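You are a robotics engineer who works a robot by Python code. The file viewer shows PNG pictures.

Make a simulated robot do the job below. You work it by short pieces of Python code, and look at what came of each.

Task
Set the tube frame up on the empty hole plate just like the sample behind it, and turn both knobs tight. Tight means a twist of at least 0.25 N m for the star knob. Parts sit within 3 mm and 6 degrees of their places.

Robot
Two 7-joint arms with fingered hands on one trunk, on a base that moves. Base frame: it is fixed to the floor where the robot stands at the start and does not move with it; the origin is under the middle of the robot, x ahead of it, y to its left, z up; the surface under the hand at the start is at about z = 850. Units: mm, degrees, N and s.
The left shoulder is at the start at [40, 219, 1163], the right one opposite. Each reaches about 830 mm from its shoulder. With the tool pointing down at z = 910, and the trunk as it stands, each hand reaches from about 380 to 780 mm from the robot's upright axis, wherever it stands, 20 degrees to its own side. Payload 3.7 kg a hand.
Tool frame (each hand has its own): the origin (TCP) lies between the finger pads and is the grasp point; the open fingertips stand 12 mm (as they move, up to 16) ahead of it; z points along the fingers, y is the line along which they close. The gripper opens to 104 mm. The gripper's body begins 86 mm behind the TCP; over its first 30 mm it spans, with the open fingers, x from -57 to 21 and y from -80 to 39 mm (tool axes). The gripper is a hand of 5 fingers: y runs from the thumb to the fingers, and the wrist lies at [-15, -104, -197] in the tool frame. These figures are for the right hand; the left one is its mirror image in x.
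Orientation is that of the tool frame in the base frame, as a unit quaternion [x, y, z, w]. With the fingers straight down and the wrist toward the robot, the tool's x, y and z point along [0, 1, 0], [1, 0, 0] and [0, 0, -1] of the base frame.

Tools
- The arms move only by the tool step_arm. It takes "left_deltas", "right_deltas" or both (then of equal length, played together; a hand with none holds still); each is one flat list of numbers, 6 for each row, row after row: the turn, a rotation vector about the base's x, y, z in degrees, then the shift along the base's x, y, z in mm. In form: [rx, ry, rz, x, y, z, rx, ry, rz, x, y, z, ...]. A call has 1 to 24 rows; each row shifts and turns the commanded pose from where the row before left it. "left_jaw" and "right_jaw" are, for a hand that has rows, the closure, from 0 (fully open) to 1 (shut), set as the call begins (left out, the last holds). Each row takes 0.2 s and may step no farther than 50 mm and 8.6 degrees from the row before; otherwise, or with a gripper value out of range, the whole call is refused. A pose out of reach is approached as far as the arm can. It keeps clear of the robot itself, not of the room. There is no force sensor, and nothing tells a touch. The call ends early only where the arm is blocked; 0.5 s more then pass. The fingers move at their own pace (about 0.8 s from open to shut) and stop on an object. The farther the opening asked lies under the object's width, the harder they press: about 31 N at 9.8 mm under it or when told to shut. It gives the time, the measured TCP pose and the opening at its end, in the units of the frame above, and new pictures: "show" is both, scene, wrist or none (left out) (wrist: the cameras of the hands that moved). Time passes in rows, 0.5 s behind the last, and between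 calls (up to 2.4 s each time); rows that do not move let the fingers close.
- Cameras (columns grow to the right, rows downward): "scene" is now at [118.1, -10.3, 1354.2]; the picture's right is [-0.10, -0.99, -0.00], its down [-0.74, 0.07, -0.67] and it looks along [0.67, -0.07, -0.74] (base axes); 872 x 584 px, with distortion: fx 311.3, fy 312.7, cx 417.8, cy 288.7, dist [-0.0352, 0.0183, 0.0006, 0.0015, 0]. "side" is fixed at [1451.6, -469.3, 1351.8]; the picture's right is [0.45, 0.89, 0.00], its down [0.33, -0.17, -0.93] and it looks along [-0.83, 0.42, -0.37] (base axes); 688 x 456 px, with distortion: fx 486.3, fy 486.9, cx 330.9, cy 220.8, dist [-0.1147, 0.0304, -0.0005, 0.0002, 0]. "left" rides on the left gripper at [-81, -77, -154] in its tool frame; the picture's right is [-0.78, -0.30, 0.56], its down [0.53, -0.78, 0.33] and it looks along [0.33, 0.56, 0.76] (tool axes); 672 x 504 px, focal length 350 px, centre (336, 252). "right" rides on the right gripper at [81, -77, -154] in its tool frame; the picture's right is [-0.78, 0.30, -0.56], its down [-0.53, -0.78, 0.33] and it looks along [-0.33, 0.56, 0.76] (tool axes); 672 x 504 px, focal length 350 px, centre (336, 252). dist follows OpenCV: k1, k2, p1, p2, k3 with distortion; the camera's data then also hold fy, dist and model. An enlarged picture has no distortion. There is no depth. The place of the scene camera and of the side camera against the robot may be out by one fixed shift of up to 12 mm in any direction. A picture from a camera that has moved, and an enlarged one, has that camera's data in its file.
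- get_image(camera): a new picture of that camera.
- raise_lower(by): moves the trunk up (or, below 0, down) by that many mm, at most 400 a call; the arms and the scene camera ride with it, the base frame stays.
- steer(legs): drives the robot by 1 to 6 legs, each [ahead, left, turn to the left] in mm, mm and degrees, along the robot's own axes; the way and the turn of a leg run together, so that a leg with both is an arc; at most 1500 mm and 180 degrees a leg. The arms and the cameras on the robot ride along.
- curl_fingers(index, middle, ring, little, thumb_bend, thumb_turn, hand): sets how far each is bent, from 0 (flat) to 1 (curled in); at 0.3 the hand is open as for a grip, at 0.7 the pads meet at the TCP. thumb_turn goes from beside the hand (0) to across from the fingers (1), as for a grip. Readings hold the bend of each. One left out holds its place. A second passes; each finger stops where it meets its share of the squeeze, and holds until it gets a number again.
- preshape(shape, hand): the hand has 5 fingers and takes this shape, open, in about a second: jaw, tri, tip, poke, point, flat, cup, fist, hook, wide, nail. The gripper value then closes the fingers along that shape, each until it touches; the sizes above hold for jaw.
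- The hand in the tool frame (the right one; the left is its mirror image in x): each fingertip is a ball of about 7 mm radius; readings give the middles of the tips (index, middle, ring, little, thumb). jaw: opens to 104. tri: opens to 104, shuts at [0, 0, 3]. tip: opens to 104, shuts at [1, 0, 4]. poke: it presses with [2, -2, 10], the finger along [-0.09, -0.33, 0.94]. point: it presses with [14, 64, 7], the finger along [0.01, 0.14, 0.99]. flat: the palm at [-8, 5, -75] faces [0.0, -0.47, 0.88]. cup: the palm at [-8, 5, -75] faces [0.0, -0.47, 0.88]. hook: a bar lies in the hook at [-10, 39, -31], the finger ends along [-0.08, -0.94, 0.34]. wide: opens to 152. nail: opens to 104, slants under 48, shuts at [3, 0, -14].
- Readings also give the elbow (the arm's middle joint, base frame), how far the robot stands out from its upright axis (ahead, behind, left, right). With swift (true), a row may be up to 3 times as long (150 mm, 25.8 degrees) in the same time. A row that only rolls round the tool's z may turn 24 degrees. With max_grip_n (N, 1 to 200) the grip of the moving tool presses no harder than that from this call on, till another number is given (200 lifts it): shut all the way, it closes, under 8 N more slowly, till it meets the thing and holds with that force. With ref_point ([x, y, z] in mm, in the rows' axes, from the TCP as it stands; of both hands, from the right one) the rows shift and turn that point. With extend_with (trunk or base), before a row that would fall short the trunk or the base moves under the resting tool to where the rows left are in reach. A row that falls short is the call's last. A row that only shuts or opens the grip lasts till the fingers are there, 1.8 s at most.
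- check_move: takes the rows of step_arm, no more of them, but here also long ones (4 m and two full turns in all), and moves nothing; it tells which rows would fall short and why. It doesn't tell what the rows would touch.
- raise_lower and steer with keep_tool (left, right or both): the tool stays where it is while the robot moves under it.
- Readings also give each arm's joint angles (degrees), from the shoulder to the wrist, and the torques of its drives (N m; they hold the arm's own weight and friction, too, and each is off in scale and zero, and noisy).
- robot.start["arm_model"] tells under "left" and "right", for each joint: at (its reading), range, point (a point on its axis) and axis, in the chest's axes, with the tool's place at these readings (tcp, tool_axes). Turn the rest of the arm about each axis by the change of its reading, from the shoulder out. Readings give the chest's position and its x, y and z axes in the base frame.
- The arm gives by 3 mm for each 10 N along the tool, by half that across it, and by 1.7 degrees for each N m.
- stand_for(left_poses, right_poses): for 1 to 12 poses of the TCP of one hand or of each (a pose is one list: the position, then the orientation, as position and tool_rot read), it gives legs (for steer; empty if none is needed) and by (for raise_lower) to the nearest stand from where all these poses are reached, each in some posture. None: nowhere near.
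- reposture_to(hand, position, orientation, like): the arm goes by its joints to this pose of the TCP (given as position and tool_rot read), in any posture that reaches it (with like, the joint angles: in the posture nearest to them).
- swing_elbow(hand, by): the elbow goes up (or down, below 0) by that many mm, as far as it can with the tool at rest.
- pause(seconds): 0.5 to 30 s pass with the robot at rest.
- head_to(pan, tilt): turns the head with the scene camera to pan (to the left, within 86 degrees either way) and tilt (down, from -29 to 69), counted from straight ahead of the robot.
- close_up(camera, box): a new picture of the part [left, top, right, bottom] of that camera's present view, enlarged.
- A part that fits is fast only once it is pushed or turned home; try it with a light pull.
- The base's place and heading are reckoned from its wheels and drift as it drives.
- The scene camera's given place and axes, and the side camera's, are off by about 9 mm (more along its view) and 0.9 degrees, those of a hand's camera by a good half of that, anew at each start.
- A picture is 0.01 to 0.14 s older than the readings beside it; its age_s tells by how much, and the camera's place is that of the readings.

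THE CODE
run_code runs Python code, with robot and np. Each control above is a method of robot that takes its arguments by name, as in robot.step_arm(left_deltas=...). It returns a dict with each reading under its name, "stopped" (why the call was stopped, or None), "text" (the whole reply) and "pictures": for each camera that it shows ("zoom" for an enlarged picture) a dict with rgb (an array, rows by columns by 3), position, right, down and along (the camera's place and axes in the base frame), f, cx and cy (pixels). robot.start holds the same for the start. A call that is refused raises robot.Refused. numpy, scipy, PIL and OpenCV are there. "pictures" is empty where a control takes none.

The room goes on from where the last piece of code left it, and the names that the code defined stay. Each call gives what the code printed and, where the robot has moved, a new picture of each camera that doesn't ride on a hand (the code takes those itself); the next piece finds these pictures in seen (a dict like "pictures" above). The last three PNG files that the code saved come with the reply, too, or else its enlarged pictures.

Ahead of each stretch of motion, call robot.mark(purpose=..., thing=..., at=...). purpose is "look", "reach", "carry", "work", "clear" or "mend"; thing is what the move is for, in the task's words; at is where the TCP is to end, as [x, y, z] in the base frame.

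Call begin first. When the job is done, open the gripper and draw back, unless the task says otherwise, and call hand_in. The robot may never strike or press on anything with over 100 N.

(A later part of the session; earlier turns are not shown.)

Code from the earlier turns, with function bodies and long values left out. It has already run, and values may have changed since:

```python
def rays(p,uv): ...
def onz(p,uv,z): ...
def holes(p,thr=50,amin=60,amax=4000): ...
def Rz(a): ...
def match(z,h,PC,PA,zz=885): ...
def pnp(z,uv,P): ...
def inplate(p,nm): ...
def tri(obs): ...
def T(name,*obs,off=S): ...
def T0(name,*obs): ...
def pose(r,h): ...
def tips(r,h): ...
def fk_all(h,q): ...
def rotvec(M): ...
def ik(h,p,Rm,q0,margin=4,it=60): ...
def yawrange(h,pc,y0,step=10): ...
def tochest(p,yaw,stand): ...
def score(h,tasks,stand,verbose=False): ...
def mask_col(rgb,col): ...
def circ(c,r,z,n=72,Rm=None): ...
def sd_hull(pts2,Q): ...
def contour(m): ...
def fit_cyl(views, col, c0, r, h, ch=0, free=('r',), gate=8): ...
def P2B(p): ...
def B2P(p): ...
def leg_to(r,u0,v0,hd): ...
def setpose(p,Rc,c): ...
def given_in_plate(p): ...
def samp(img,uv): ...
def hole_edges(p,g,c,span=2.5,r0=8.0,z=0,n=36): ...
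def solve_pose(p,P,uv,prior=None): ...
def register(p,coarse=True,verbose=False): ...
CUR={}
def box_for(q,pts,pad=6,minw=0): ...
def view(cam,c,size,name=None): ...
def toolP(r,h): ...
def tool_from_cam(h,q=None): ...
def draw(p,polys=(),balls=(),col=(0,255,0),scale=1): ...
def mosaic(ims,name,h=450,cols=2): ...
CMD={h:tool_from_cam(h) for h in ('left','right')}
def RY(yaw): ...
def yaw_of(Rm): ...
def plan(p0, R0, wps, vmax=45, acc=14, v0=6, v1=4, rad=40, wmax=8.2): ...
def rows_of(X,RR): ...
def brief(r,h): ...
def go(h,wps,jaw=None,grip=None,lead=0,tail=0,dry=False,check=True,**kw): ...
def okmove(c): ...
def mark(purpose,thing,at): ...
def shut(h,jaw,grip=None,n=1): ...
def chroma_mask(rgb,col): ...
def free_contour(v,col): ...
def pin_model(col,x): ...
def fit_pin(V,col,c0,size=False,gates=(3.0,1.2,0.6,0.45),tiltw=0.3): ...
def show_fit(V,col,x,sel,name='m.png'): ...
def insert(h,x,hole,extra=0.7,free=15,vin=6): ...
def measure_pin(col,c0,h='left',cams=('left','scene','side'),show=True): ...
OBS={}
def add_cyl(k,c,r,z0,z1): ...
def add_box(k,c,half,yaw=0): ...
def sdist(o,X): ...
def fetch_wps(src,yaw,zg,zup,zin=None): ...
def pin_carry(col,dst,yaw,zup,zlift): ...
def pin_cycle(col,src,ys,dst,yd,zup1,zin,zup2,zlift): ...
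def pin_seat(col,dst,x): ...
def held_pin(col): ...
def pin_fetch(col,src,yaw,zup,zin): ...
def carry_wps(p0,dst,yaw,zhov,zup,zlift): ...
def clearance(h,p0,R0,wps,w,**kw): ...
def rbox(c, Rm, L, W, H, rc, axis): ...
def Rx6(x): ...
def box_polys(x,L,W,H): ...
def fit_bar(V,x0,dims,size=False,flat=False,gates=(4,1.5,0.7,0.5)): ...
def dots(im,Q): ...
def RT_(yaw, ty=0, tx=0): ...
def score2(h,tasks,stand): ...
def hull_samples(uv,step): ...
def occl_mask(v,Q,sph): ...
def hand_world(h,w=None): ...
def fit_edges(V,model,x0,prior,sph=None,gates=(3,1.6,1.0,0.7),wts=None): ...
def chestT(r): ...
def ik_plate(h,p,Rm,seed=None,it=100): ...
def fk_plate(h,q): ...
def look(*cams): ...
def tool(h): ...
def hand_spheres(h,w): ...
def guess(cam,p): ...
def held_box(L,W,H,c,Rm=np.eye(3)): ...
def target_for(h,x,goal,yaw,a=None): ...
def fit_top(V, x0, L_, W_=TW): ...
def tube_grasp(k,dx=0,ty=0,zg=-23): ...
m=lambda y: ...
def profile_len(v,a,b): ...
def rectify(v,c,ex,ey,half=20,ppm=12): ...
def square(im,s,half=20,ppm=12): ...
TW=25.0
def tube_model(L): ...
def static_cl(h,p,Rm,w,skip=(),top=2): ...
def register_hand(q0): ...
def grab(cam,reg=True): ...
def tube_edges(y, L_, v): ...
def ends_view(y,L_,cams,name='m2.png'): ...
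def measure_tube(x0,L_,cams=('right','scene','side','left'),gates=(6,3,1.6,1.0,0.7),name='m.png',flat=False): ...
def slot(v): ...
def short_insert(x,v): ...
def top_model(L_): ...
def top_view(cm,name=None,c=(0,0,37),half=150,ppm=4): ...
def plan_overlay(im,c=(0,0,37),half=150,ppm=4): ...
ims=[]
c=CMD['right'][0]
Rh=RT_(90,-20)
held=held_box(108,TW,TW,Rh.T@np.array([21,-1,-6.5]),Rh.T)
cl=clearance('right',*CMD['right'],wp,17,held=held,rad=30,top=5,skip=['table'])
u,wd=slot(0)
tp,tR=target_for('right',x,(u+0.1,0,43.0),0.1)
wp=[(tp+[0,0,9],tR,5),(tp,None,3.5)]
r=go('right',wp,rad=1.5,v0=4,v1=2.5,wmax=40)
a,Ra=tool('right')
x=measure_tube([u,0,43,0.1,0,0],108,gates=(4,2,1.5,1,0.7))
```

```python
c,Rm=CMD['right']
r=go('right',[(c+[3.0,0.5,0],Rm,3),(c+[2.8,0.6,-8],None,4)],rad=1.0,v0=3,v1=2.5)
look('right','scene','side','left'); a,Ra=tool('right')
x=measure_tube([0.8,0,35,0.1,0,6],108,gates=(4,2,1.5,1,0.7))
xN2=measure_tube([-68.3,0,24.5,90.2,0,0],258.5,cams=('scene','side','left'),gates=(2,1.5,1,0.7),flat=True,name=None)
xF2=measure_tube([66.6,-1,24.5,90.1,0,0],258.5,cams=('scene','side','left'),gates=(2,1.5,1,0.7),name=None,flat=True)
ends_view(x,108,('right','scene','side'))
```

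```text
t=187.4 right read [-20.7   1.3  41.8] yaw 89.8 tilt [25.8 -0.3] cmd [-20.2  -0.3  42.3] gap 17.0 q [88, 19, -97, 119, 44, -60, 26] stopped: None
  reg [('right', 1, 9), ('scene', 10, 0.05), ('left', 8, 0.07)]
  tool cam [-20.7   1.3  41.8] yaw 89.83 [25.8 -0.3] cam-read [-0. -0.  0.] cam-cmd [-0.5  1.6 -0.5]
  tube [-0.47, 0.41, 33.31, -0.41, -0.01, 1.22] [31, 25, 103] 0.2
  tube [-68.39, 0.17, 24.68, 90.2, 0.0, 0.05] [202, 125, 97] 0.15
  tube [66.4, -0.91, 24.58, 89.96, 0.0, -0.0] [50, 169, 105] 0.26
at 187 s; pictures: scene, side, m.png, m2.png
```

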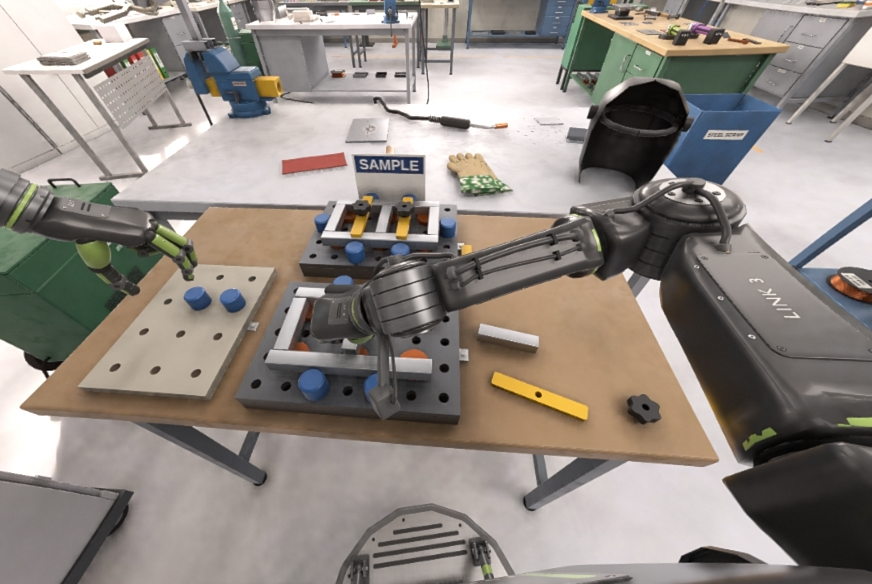

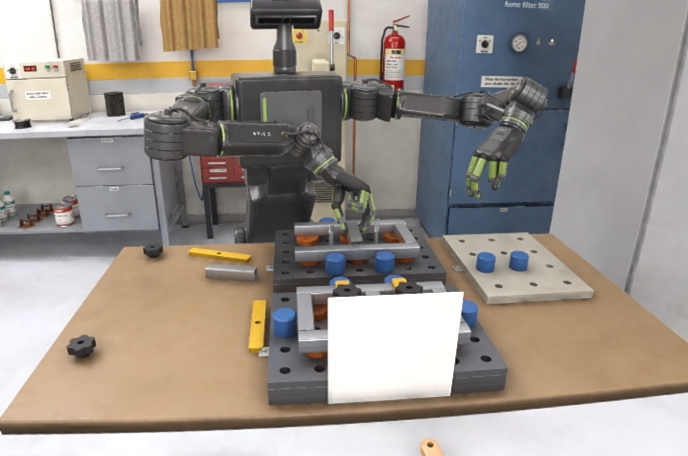

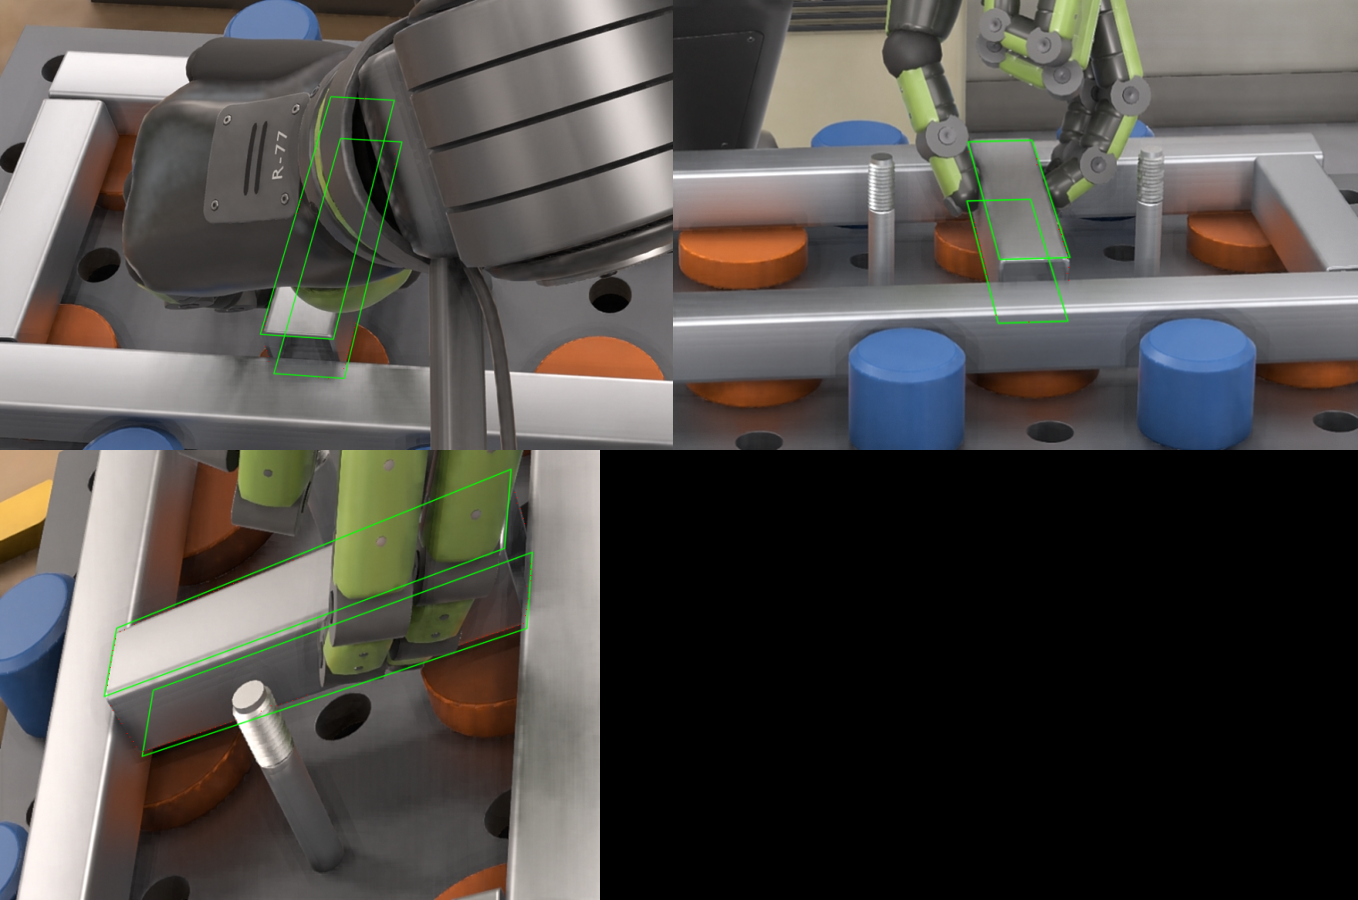

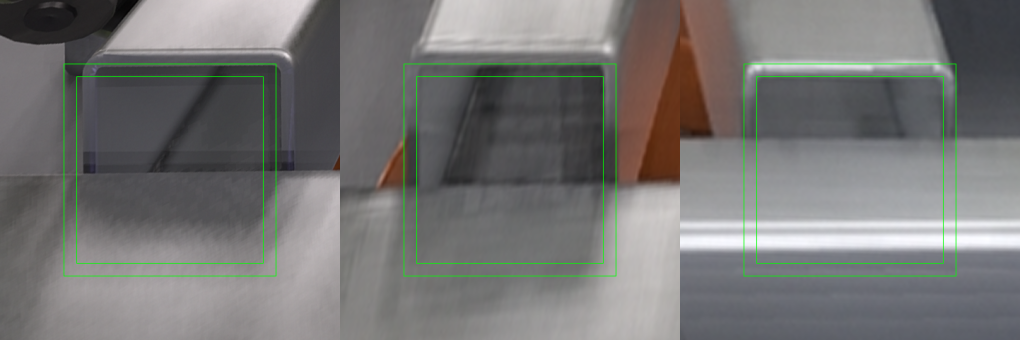

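```python
c,Rm=CMD['right']
r=go('right',[(c+[0.8,-0.4,-10.3],Rm,5)],v0=4,v1=2.5)
look('right','scene','side','left')
x=measure_tube([0,0,24.5,0,0,0],108,gates=(2.5,1.5,1,0.7),name=None)
assert x[2]<25.8 and abs(x[5])<1.5 and abs(x[1])<1.6
add_box('mid short',(x[0],x[1],24.5),(54,12.5,12.5),0)
g,gR=tube_grasp('S3'); c=CMD['right'][0]; print(g,yaw_of(gR))
wp=[([c[0]-6,c[1],100],None,30),([35,-150,92],RT_(42,-8)),([g[0]+3,g[1],45],gR),(g,None,20)]
cl=clearance('right',*CMD['right'],wp,26,rad=30,top=5,skip=[]); print(cl)
go('right',wp,jaw=0.63,lead=2,rad=30,v0=4,dry=True)
```

```text
t=188.3 right read [-19.8   0.8  33.3] yaw 89.9 tilt [25.8 -0.1] cmd [-19.4  -0.7  32. ] gap 16.8 q [87, 19, -98, 119, 42, -60, 26] stopped: None
  reg [('right', 3, 0.03), ('scene', 10, 0.04), ('left', 7, 0.05)]
  tube [0.75, -0.59, 24.8, -1.72, -0.0, -0.94] [21, 33, 14, 82] 0.16
[  35.5 -267.8  -23. ] -11.5
[(3.5, 'studL', [-18.0, -1.0, 32.0]), (4.2, 'S3', [37.0, -268.0, -17.0]), (5.5, 'mid short', [-18.0, -1.0, 32.0]), (7.2, 'table', [36.0, -268.0, -23.0]), (9.1, ('p', -50, 0), [-18.0, -1.0, 32.0])]
23 rows every row is in reach
right fingertips at the last pose, as now bent (base frame): [[550.0, -235.0, 866.0], [541.0, -246.0, 866.0], [515.0, -252.0, 935.0], [506.0, -261.0, 940.0], [519.0, -220.0, 866.0]]
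at 188 s; pictures: scene, side, 609_zoom.png, 610_zoom.png, 611_zoom.png
```

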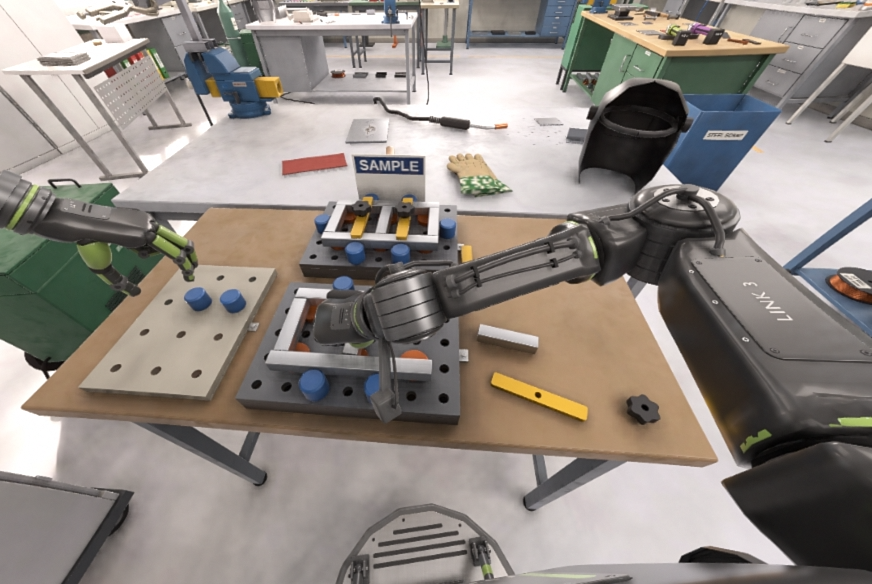

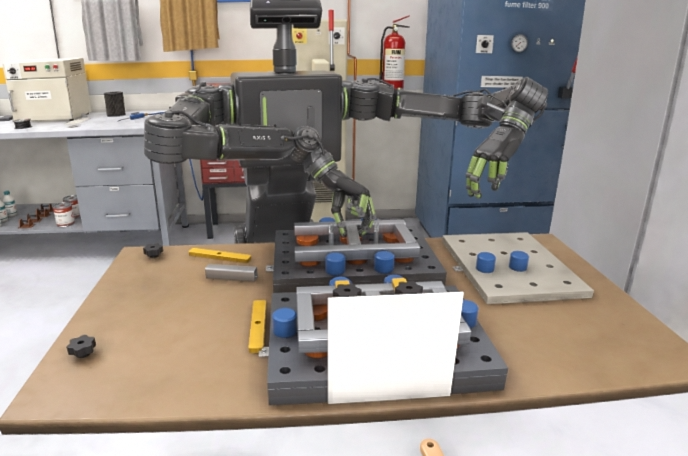

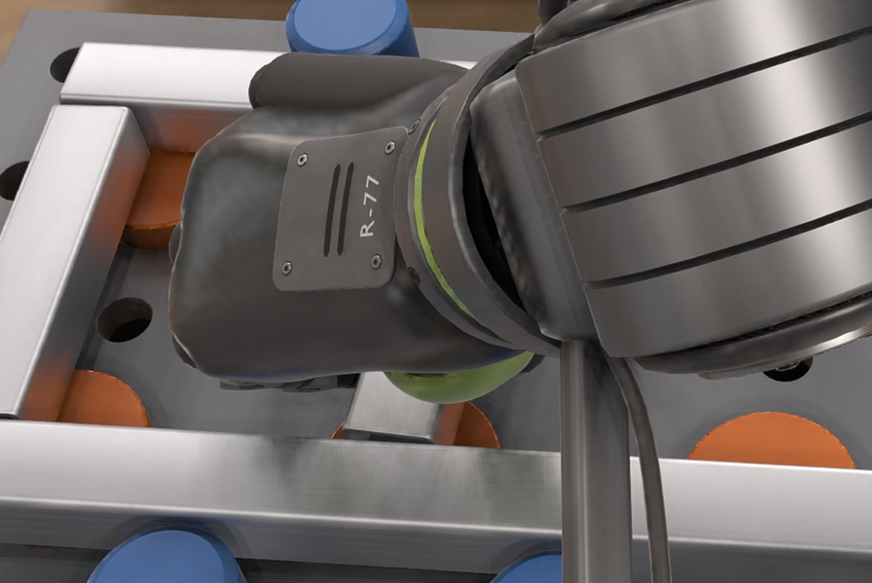

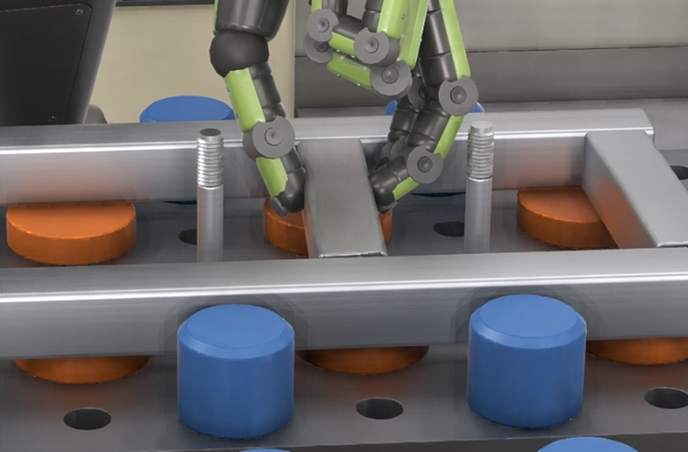

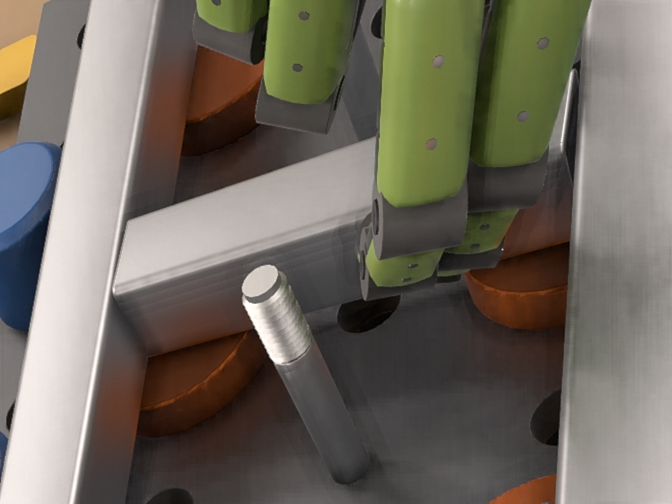

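```python
c=CMD['right'][0]; g=np.array([-2.3,116.6,30.3])
wp=[([c[0]-6,c[1],92],None,30),([g[0],g[1],92],RY(90)),(g,None,20)]
cl=clearance('right',*CMD['right'],wp,26,rad=20,top=4,skip=[]); print(cl); assert cl[0][0]>2.5
mark('mend','short tube',g)
r=go('right',wp,jaw=0.63,lead=2,rad=20,v0=4)
look('right','scene','side','left'); a,Ra=tool('right')
xm=measure_tube([0.3,-0.3,24.5,-1,0,0],108,cams=('scene','side','left'),gates=(2,1.5,1,0.7),name=None,flat=True)
xF=measure_tube([67,-1,24.5,90.1,0,0],258.5,cams=('scene','side','left'),gates=(2,1.5,1,0.7),name=None,flat=True)
xN=measure_tube([-68.3,0,24.5,90.2,0,0],258.5,cams=('scene','side','left'),gates=(2,1.5,1,0.7),flat=True,name=None)
x=measure_tube([-1.7,115.7,24.4,1.7,0,0],108,gates=(1.5,1,0.7),flat=True,name=None)
mosaic([plan_overlay(top_view('scene'))[220:980]],'m.png',h=760,cols=1)
```

```text
[(3.5, 'studL', [-18.0, -1.0, 32.0]), (5.5, 'mid short', [-18.0, -1.0, 32.0]), (5.6, 'left short', [-1.0, 117.0, 36.0]), (9.1, ('p', -50, 0), [-18.0, -1.0, 32.0])]
t=191.7 right read [ -2.6 116.7  30.3] yaw 90.1 tilt [-0.2 -0. ] cmd [ -2.3 116.6  30.3] gap 39.7 q [83, 1, -89, 77, 85, -53, -3] stopped: None
  reg [('right', 1, 9), ('scene', 11, 0.04), ('left', 5, 0.05)]
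  tool cam [ -2.6 116.7  30.3] yaw 90.14 [-0.2 -0. ] cam-read [-0.  0.  0.] cam-cmd [-0.3  0.1  0. ]
  tube [1.29, -1.24, 23.74, -2.84, -0.0, -0.0] [113, 34, 112] 0.19
  tube [66.92, -0.94, 24.68, 89.88, 0.0, -0.0] [186, 160, 21] 0.2
  tube [-68.43, 0.22, 24.64, 90.21, 0.0, 0.04] [211, 135, 97] 0.16
  tube [-1.41, 115.84, 24.09, 1.95, -0.0, 0.0] [60, 24, 76] 0.2
at 192 s; pictures: scene, side, m.png
```

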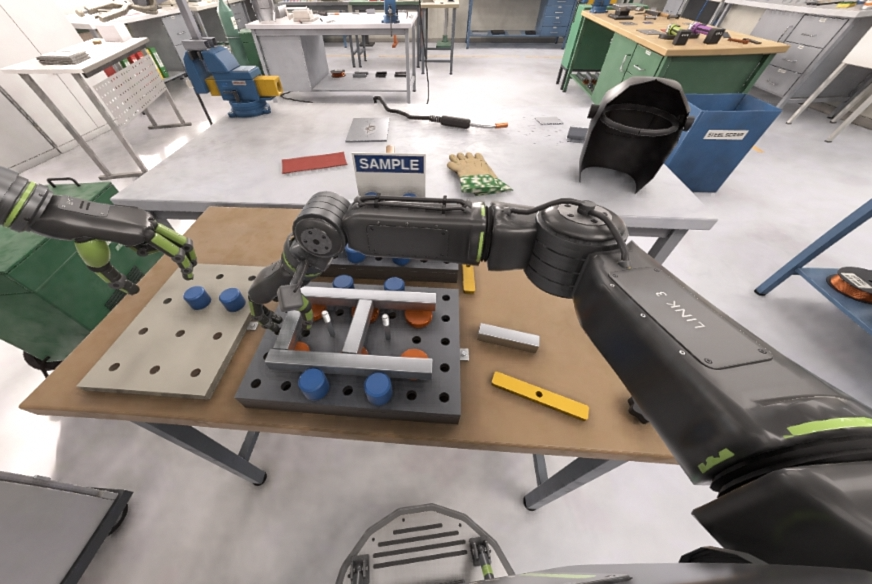

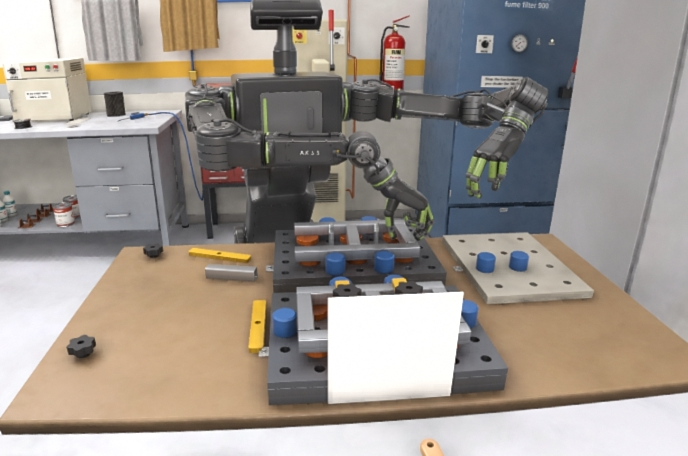

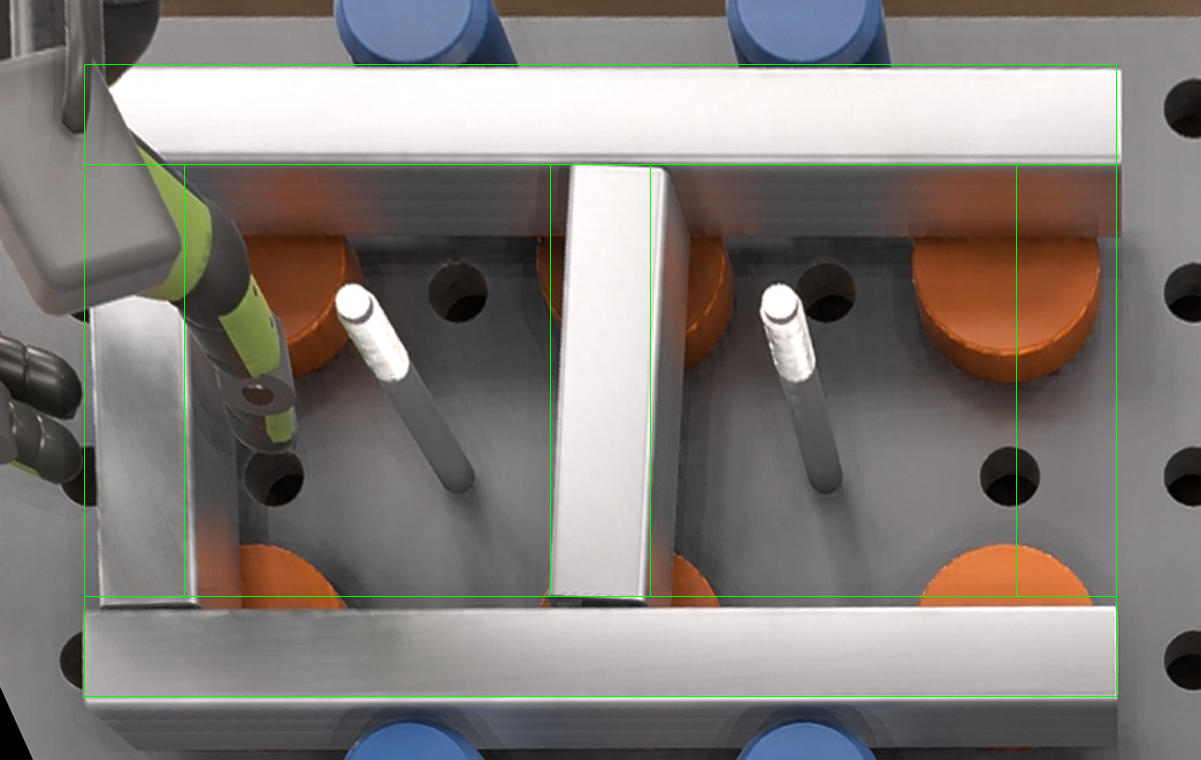

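```python
add_box('mid short',(0.3,-1.5,24.5),(54,12.5,12.5),-2.8); add_box('far tube',(xF[0],xF[1],24.5),(129,12.5,12.5),90)
r=shut('right',1.0,grip=25)
look('right','scene','side','left')
x=measure_tube([-1.5,116.5,24.4,1.0,0,0],108,gates=(2,1.5,1,0.7),flat=True,name='m.png')
def side_strip(vc,name='m2.png',cams=('scene','side','left')):
    ims=[]
    for cm in cams:
        v=view(cm,(0,vc,37),190); ims.append(plan_overlay(rectify(v,(0,vc,36.7),[0,-1,0],[1,0,0],half=85,ppm=5),c=(0,vc,37),half=85,ppm=5)[:,280:570])
    mosaic(ims,name,h=851,cols=6)
side_strip(116.5)
```

```text
t=193.0 right read [ -2.6 116.8  30.7] yaw 90.1 tilt [-0.1 -0. ] cmd [ -2.3 116.6  30.3] gap 23.0 q [83, 1, -89, 78, 85, -53, -3] stopped: None
  tips [[8.9, 15.7, 4.0], [-8.4, 18.6, 3.9], [-24.8, -7.4, -54.7], [-35.5, -7.8, -62.7], [-0.3, -22.1, 3.3]]
  reg [('right', 1, 9), ('scene', 11, 0.05), ('left', 7, 0.04)]
  tube [-0.65, 114.82, 23.88, 1.83, -0.0, 0.0] [39, 13, 74] 0.23
at 193 s; pictures: scene, side, m.png, m2.png
```

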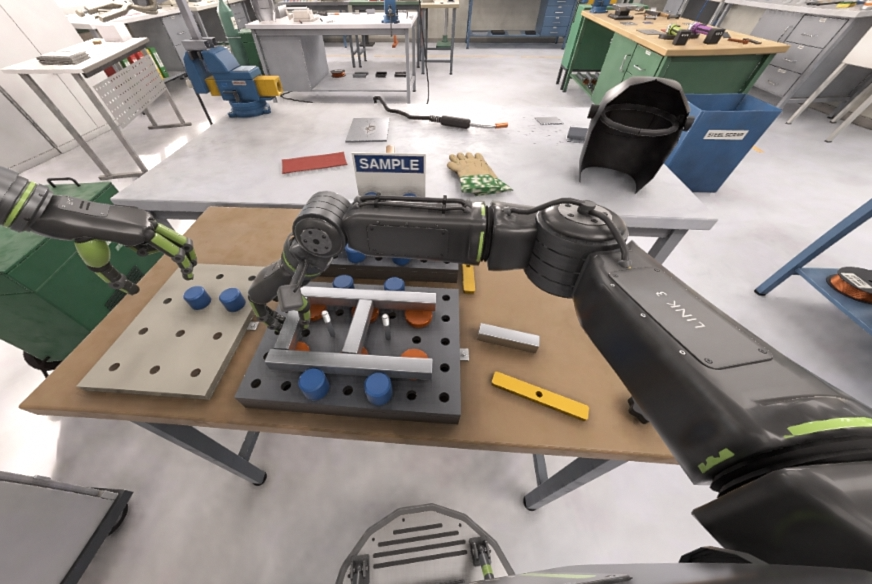

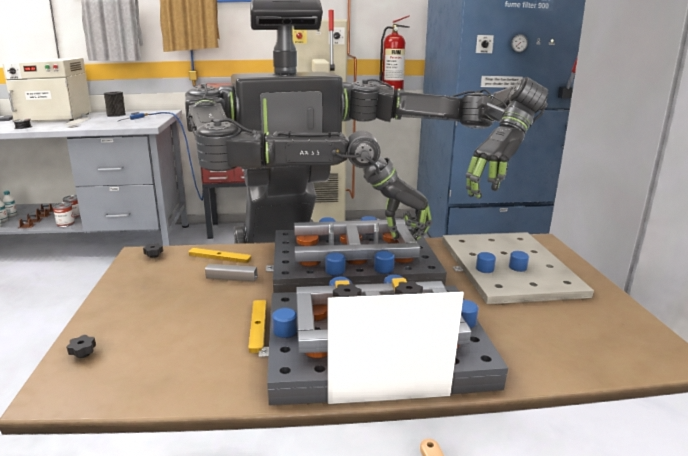

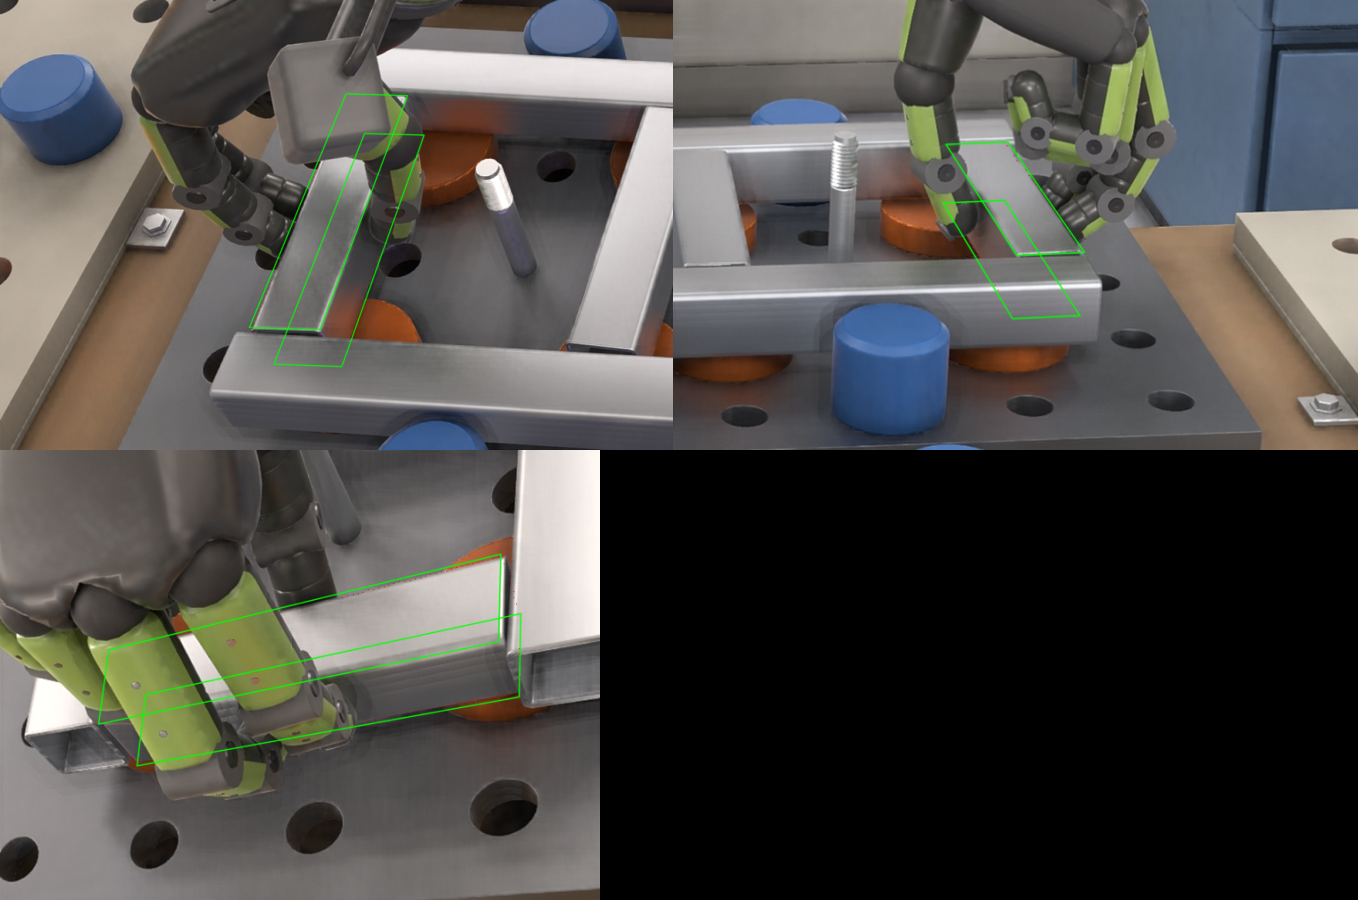

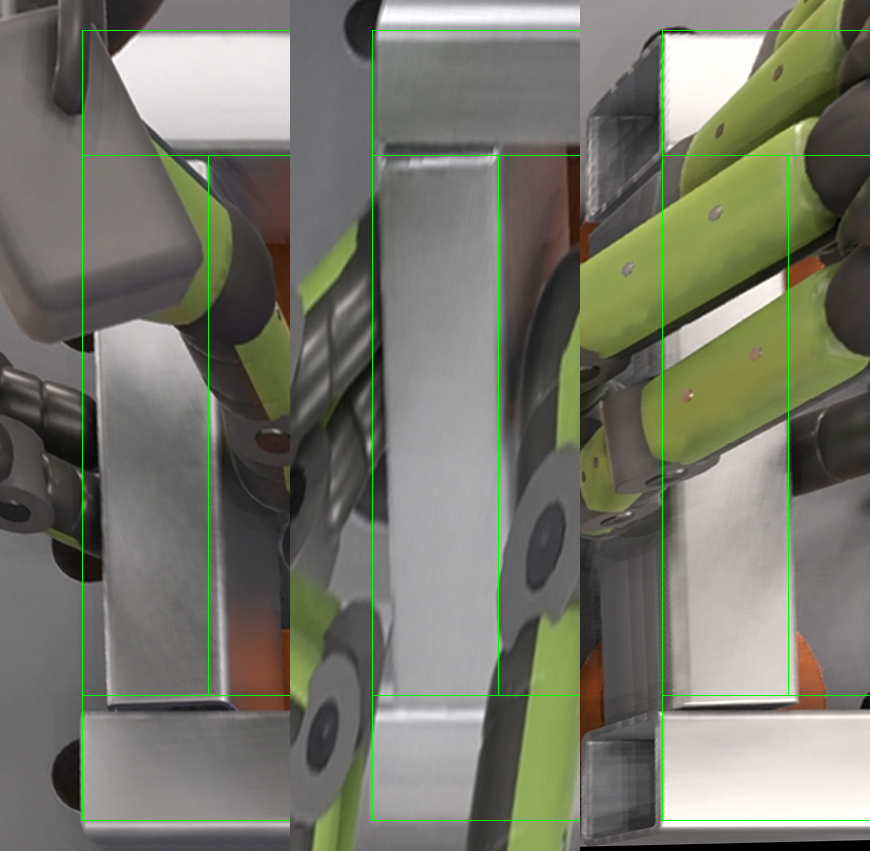

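```python
look('right','scene','side','left')
x=measure_tube([-1.2,115.2,24.4,1.5,0,0],108,gates=(2,1.5,1,0.7),flat=True,name=None)
c,Rm=CMD['right']; d=np.array([1.3,117.4-x[1],0]); R2=Rz(-x[3]+0.1)@Rm
r=go('right',[(c+d*0.5+[0,0,4],Rz(-x[3]/2)@Rm,3),(c+d+[0,0,3],R2,3),(c+d+[0,0,-0.6],None,3)],rad=1.5,v0=3,v1=2)
look('right','scene','side','left')
x=measure_tube([-0.3,117.2,24.4,0.2,0,0],108,gates=(2.5,1.5,1,0.7),flat=True,name=None)
side_strip(116.5)
```

```text
reg [('right', 3, 0.02), ('scene', 11, 0.04), ('left', 6, 0.04)]
  tube [0.52, 114.97, 23.99, 2.04, -0.0, 0.0] [70, 42, 17, 74] 0.28
t=194.3 right read [ -0.5 120.5  31.2] yaw 88.4 tilt [-0.2 -0.2] cmd [ -1.  119.   29.7] gap 16.6 q [85, 0, -90, 77, 86, -52, 0] stopped: None
  reg [('right', 2, 0.0), ('scene', 13, 0.07), ('left', 6, 0.06)]
  tube [1.97, 118.63, 23.88, 1.21, -0.0, -0.0] [74, 42, 17, 69] 0.25
at 194 s; pictures: scene, side, m2.png
```

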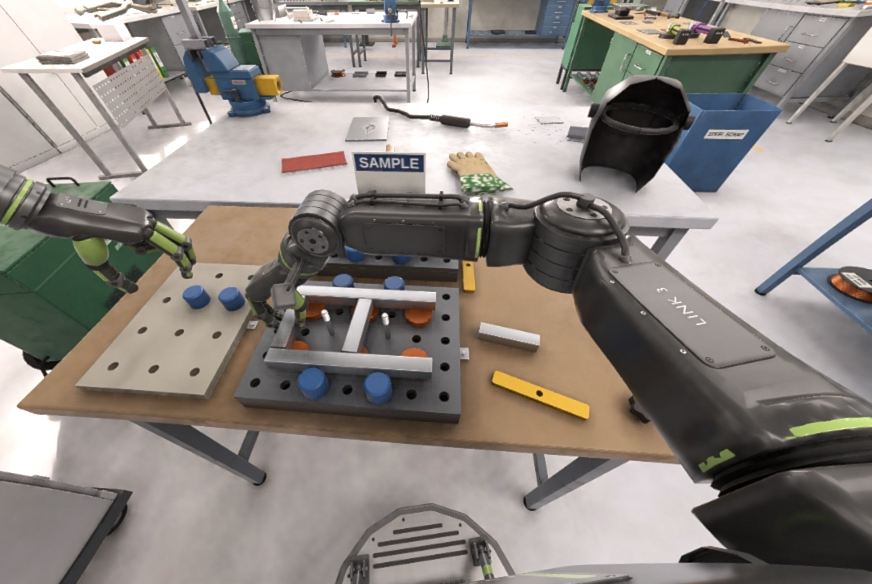

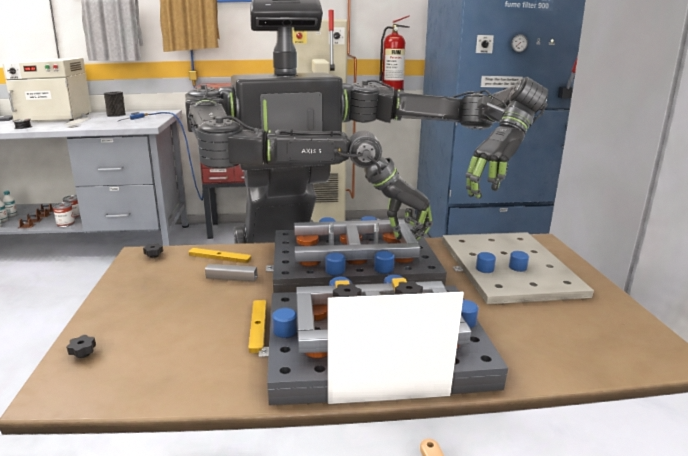

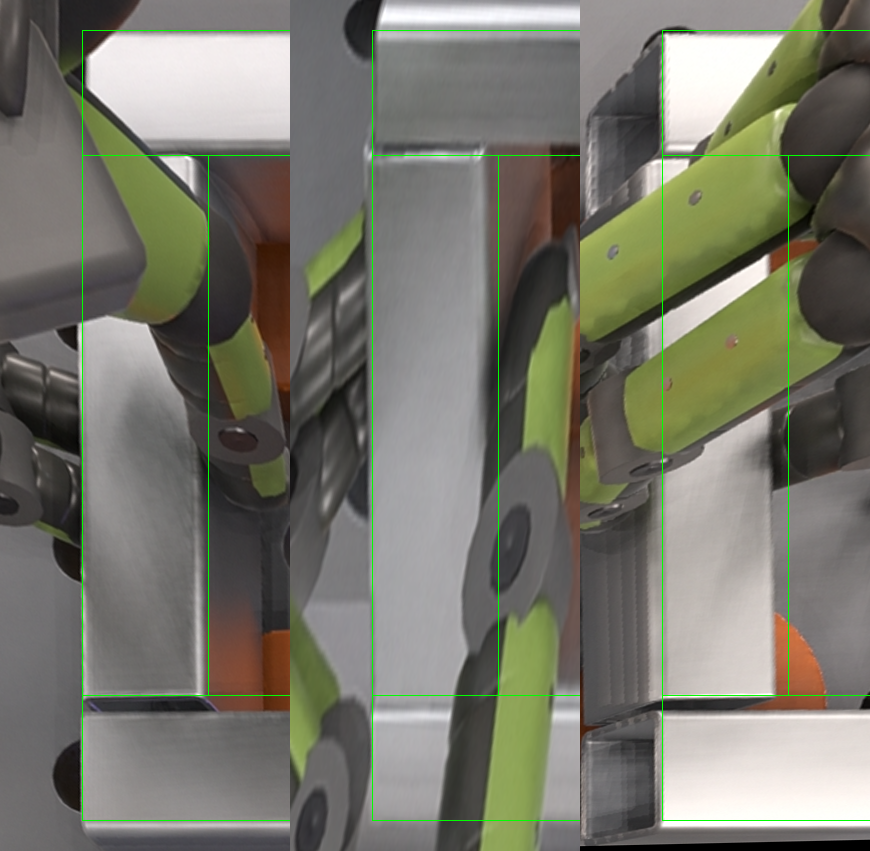

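```python
add_box('left short',(-0.3,118.1,24.5),(54,12.5,12.5),0.3)
g,gR=tube_grasp('S3'); c=CMD['right'][0]; g=g+[-0.3,0,0]
wp=[([c[0],c[1],98],None,30),([35,-110,94],RT_(35)),([g[0],g[1],45],gR),(g,None,20)]
cl=clearance('right',*CMD['right'],wp,26.5,rad=30,top=4,skip=[]); print(cl); assert cl[0][0]>3
mark('reach','short tube',g)
r=go('right',wp,jaw=0.62,lead=1,rad=30,v0=3,acc=15)
b,_=toolP(r,'right'); assert np.linalg.norm(b-g)<4.5
look('scene','side','left')
mosaic([plan_overlay(top_view('scene'))[220:980]],'top.png',h=760,cols=1)
xF=measure_tube([67,-1,24.5,90,0,0],258.5,cams=('scene','side','left'),gates=(2,1.5,1,0.7),name=None,flat=True)
xN=measure_tube([-68.3,0,24.5,90.2,0,0],258.5,cams=('scene','side','left'),gates=(2,1.5,1,0.7),flat=True,name=None)
print(slot(-117))
r=shut('right',1.0,grip=25); assert 12<r['right_finger_gap']<26
OBS.pop('S3'); c=CMD['right'][0]
wp=[([c[0],c[1],70],None,30),([15,-190,84],RY(45)),([-1.5,-118,82],RY(90)),([-1.5,-118,62],None,18)]
cl=clearance('right',*CMD['right'],wp,17,held=held_box(108,TW,TW,[0,-1.5,6.5]),rad=25,top=4,skip=['table']); print(cl); assert cl[0][0]>4
mark('carry','short tube',(-1,-117,31))
r=go('right',wp,rad=25,v0=4)
look('right','scene','side','left'); a,Ra=tool('right'); print(r['right_fingertips'])
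x=measure_tube([a[0],a[1]-2,a[2]-6.3,yaw_of(Ra)-90,0,0],108)
ends_view(x,108,('right','scene','side','left'))
```

```text
[(5.2, 'S3', [36.0, -268.0, -17.0]), (5.5, 'left short', [0.0, 119.0, 30.0]), (7.2, 'table', [36.0, -268.0, -23.0]), (10.7, 'studL', [0.0, 119.0, 30.0])]
t=199.5 right read [  33.2 -267.   -23.3] yaw -11.5 tilt [-0.1  0.2] cmd [  35.2 -267.8  -23. ] gap 41.2 q [81, 52, -103, 131, 37, -90, 108] stopped: None
  reg [('scene', 17, 0.05), ('left', 7, 0.06)]
  tube [66.81, -0.95, 24.68, 89.86, 0.0, -0.0] [192, 166, 35] 0.2
  tube [-68.42, 0.2, 24.64, 90.19, 0.0, 0.09] [213, 142, 103] 0.15
(np.float64(-0.7622446823777125), np.float64(109.56054900888029))
t=201.0 right read [  33.1 -267.2  -22.9] yaw -11.4 tilt [-0.1  0.2] cmd [  35.2 -267.8  -23. ] gap 21.2 q [82, 52, -103, 131, 37, -90, 108] stopped: None
  tips [[7.7, 18.4, 3.8], [-9.4, 18.0, 4.2], [-25.2, -7.4, -58.0], [-35.6, -7.6, -64.1], [0.0, -16.7, 3.5]]
[(7.5, 'far tube', [-0.0, -118.0, 62.0]), (7.7, 'near tube', [-0.0, -118.0, 62.0]), (22.8, 'studR', [-0.0, -118.0, 62.0]), (31.4, ('p', 50, -100), [-0.0, -118.0, 62.0])]
t=205.3 right read [  -1.9 -116.6   62.7] yaw 89.9 tilt [-0.3  0.2] cmd [  -1.5 -118.    62. ] gap 18.8 q [89, 44, -92, 114, 94, -51, -10] stopped: None
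  reg [('right', 9, 0.11), ('scene', 11, 0.05), ('left', 7, 0.06)]
  tool cam [  -2.2 -114.7   61.1] yaw 89.79 [-0.1  0.4] cam-read [-0.2  1.9 -1.6] cam-cmd [-0.7  3.3 -0.9]
[[7.7, 18.4, 3.8], [-9.7, 18.0, 3.9], [-25.1, -5.1, -64.7], [-36.8, -6.1, -70.8], [0.0, -16.7, 3.5]]
  tube [-1.66, -115.78, 54.64, -1.13, -1.24, -0.21] [80, 93, 39, 0] 0.1
Traceback (most recent call last):
  File "code68", line 22, in <module>
    ends_view(x,108,('right','scene','side','left'))
    ~~~~~~~~~^^^^^^^^^^^^^^^^^^^^^^^^^^^^^^^^^^^^^^^
  File "code56", line 32, in ends_view
    c=y[:3]+s*L_/2*Rm[:,0]; v=view(cm,c,55); ims.append(square(square(rectify(v,c,s*Rm[:,1],Rm[:,2]),25),22))
                              ~~~~^^^^^^^^^
  File "code18", line 77, in view
    z=zoom(cam,box_for(q,pts,pad=0,minw=W/6),name)
  File "code1", line 9, in zoom
    r=robot.close_up(camera=cam,box=box)
Refused: -40.57125548734268 is not a number from 0 to 504
at 205 s; pictures: scene, side, top.png, m.png
```

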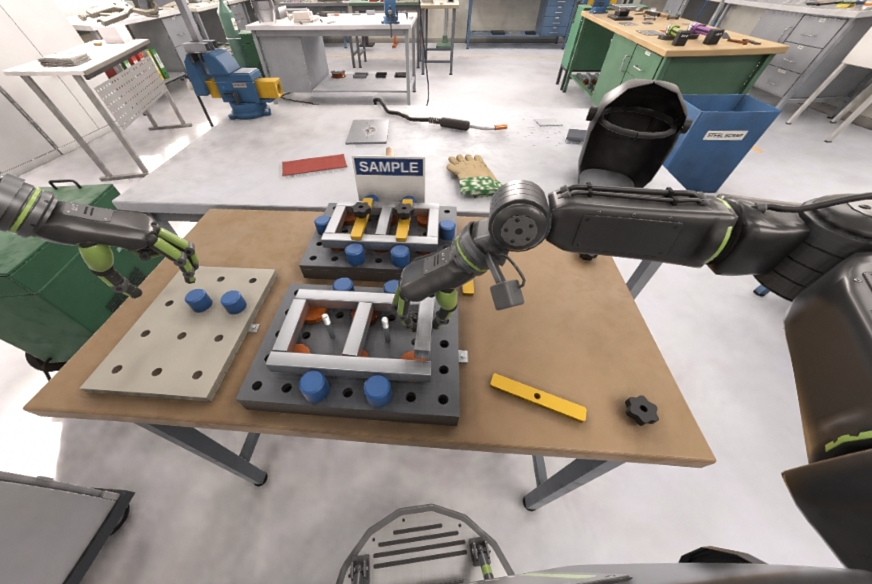

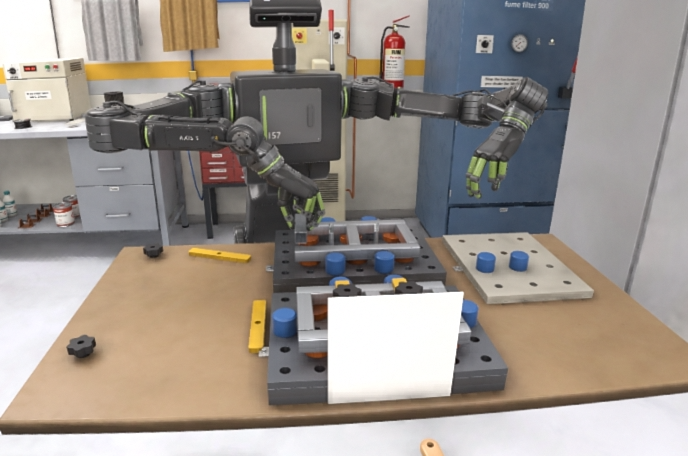

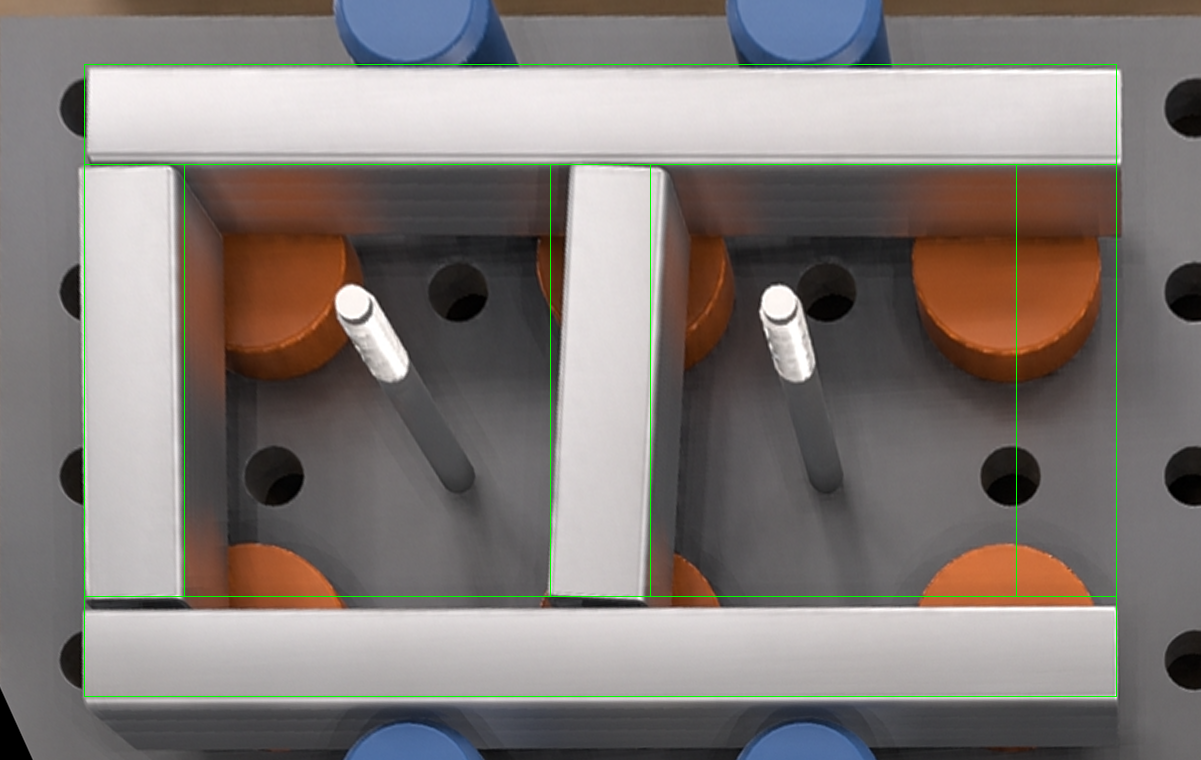

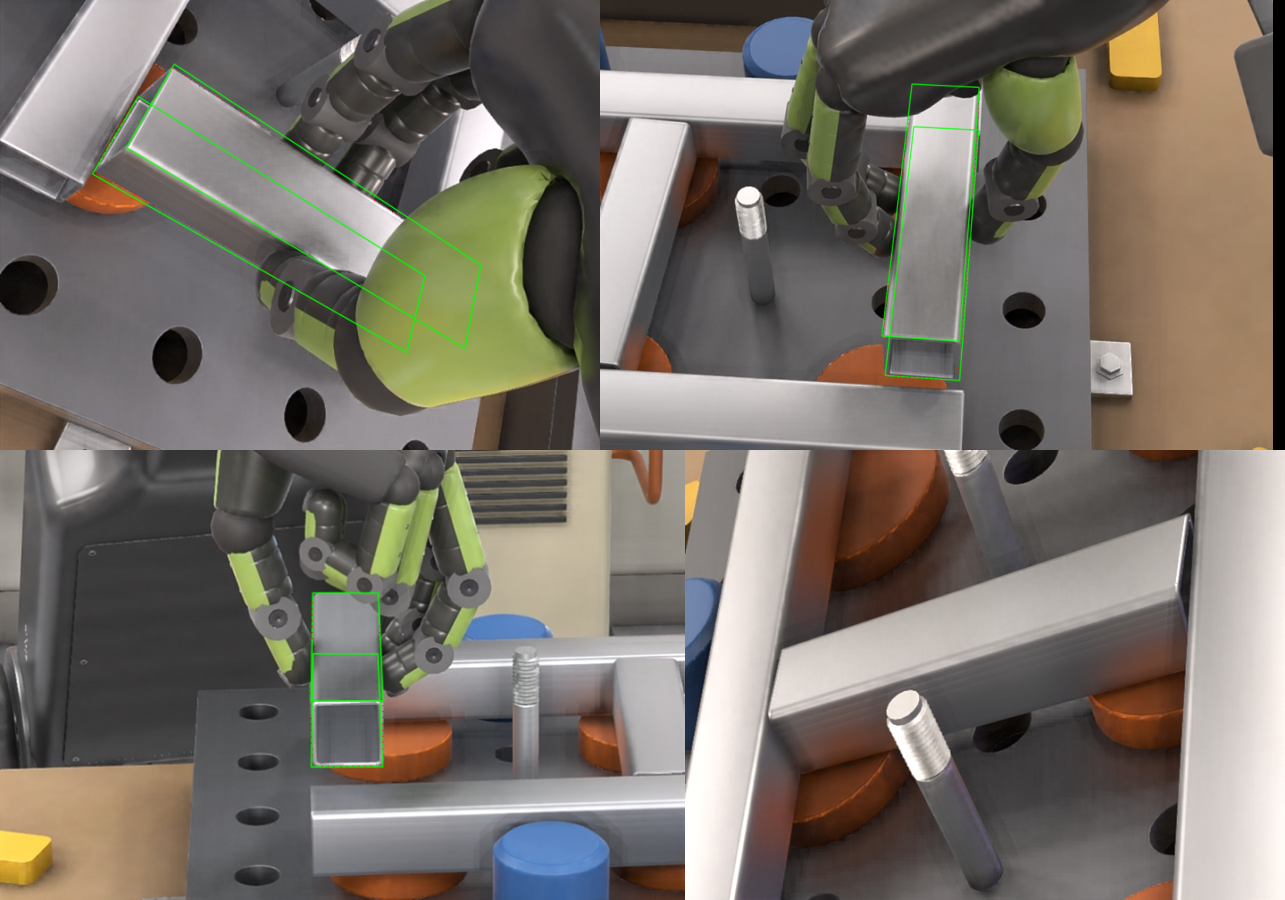

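```python
x=measure_tube(x*[1,1,1,1,0,1],108,cams=('right','scene','side'),gates=(1.5,1,0.7),name=None)
u,wd=slot(-117); x[4]=0; u+=0.35
tp,tR=target_for('right',x,(u,-117.1,44.0),0.0); print(tp-CMD['right'][0])
r=go('right',[(tp+[0,0,7.0],tR,4),(tp,None,3.5)],rad=1.5,v0=3,v1=2.5)
look('right','scene','side'); a,Ra=tool('right')
x=measure_tube([u,-117.1,44,0,0,0],108,cams=('right','scene','side'),gates=(3,1.5,1,0.7))
ends_view(x,108,('right','scene','side'))
```

```text
tube [-1.67, -115.79, 54.66, -1.09, -1.28, -0.13] [83, 91, 39] 0.12
[  1.3  -1.3 -10.7]
t=206.6 right read [  -2.5 -118.4   51.9] yaw 91.2 tilt [-0.2  0.1] cmd [  -0.2 -119.3   51.3] gap 18.3 q [87, 43, -92, 114, 94, -51, -12] stopped: None
  reg [('right', 7, 0.08), ('scene', 14, 0.06)]
  tool cam [  -1.9 -115.6   50.8] yaw 91.06 [-0.2  0.3] cam-read [ 0.6  2.9 -1.1] cam-cmd [-1.6  3.8 -0.5]
  tube [-0.55, -118.96, 44.82, 1.98, 0.0, 1.53] [46, 47, 9] 0.22
at 207 s; pictures: scene, side, m.png, m2.png
```

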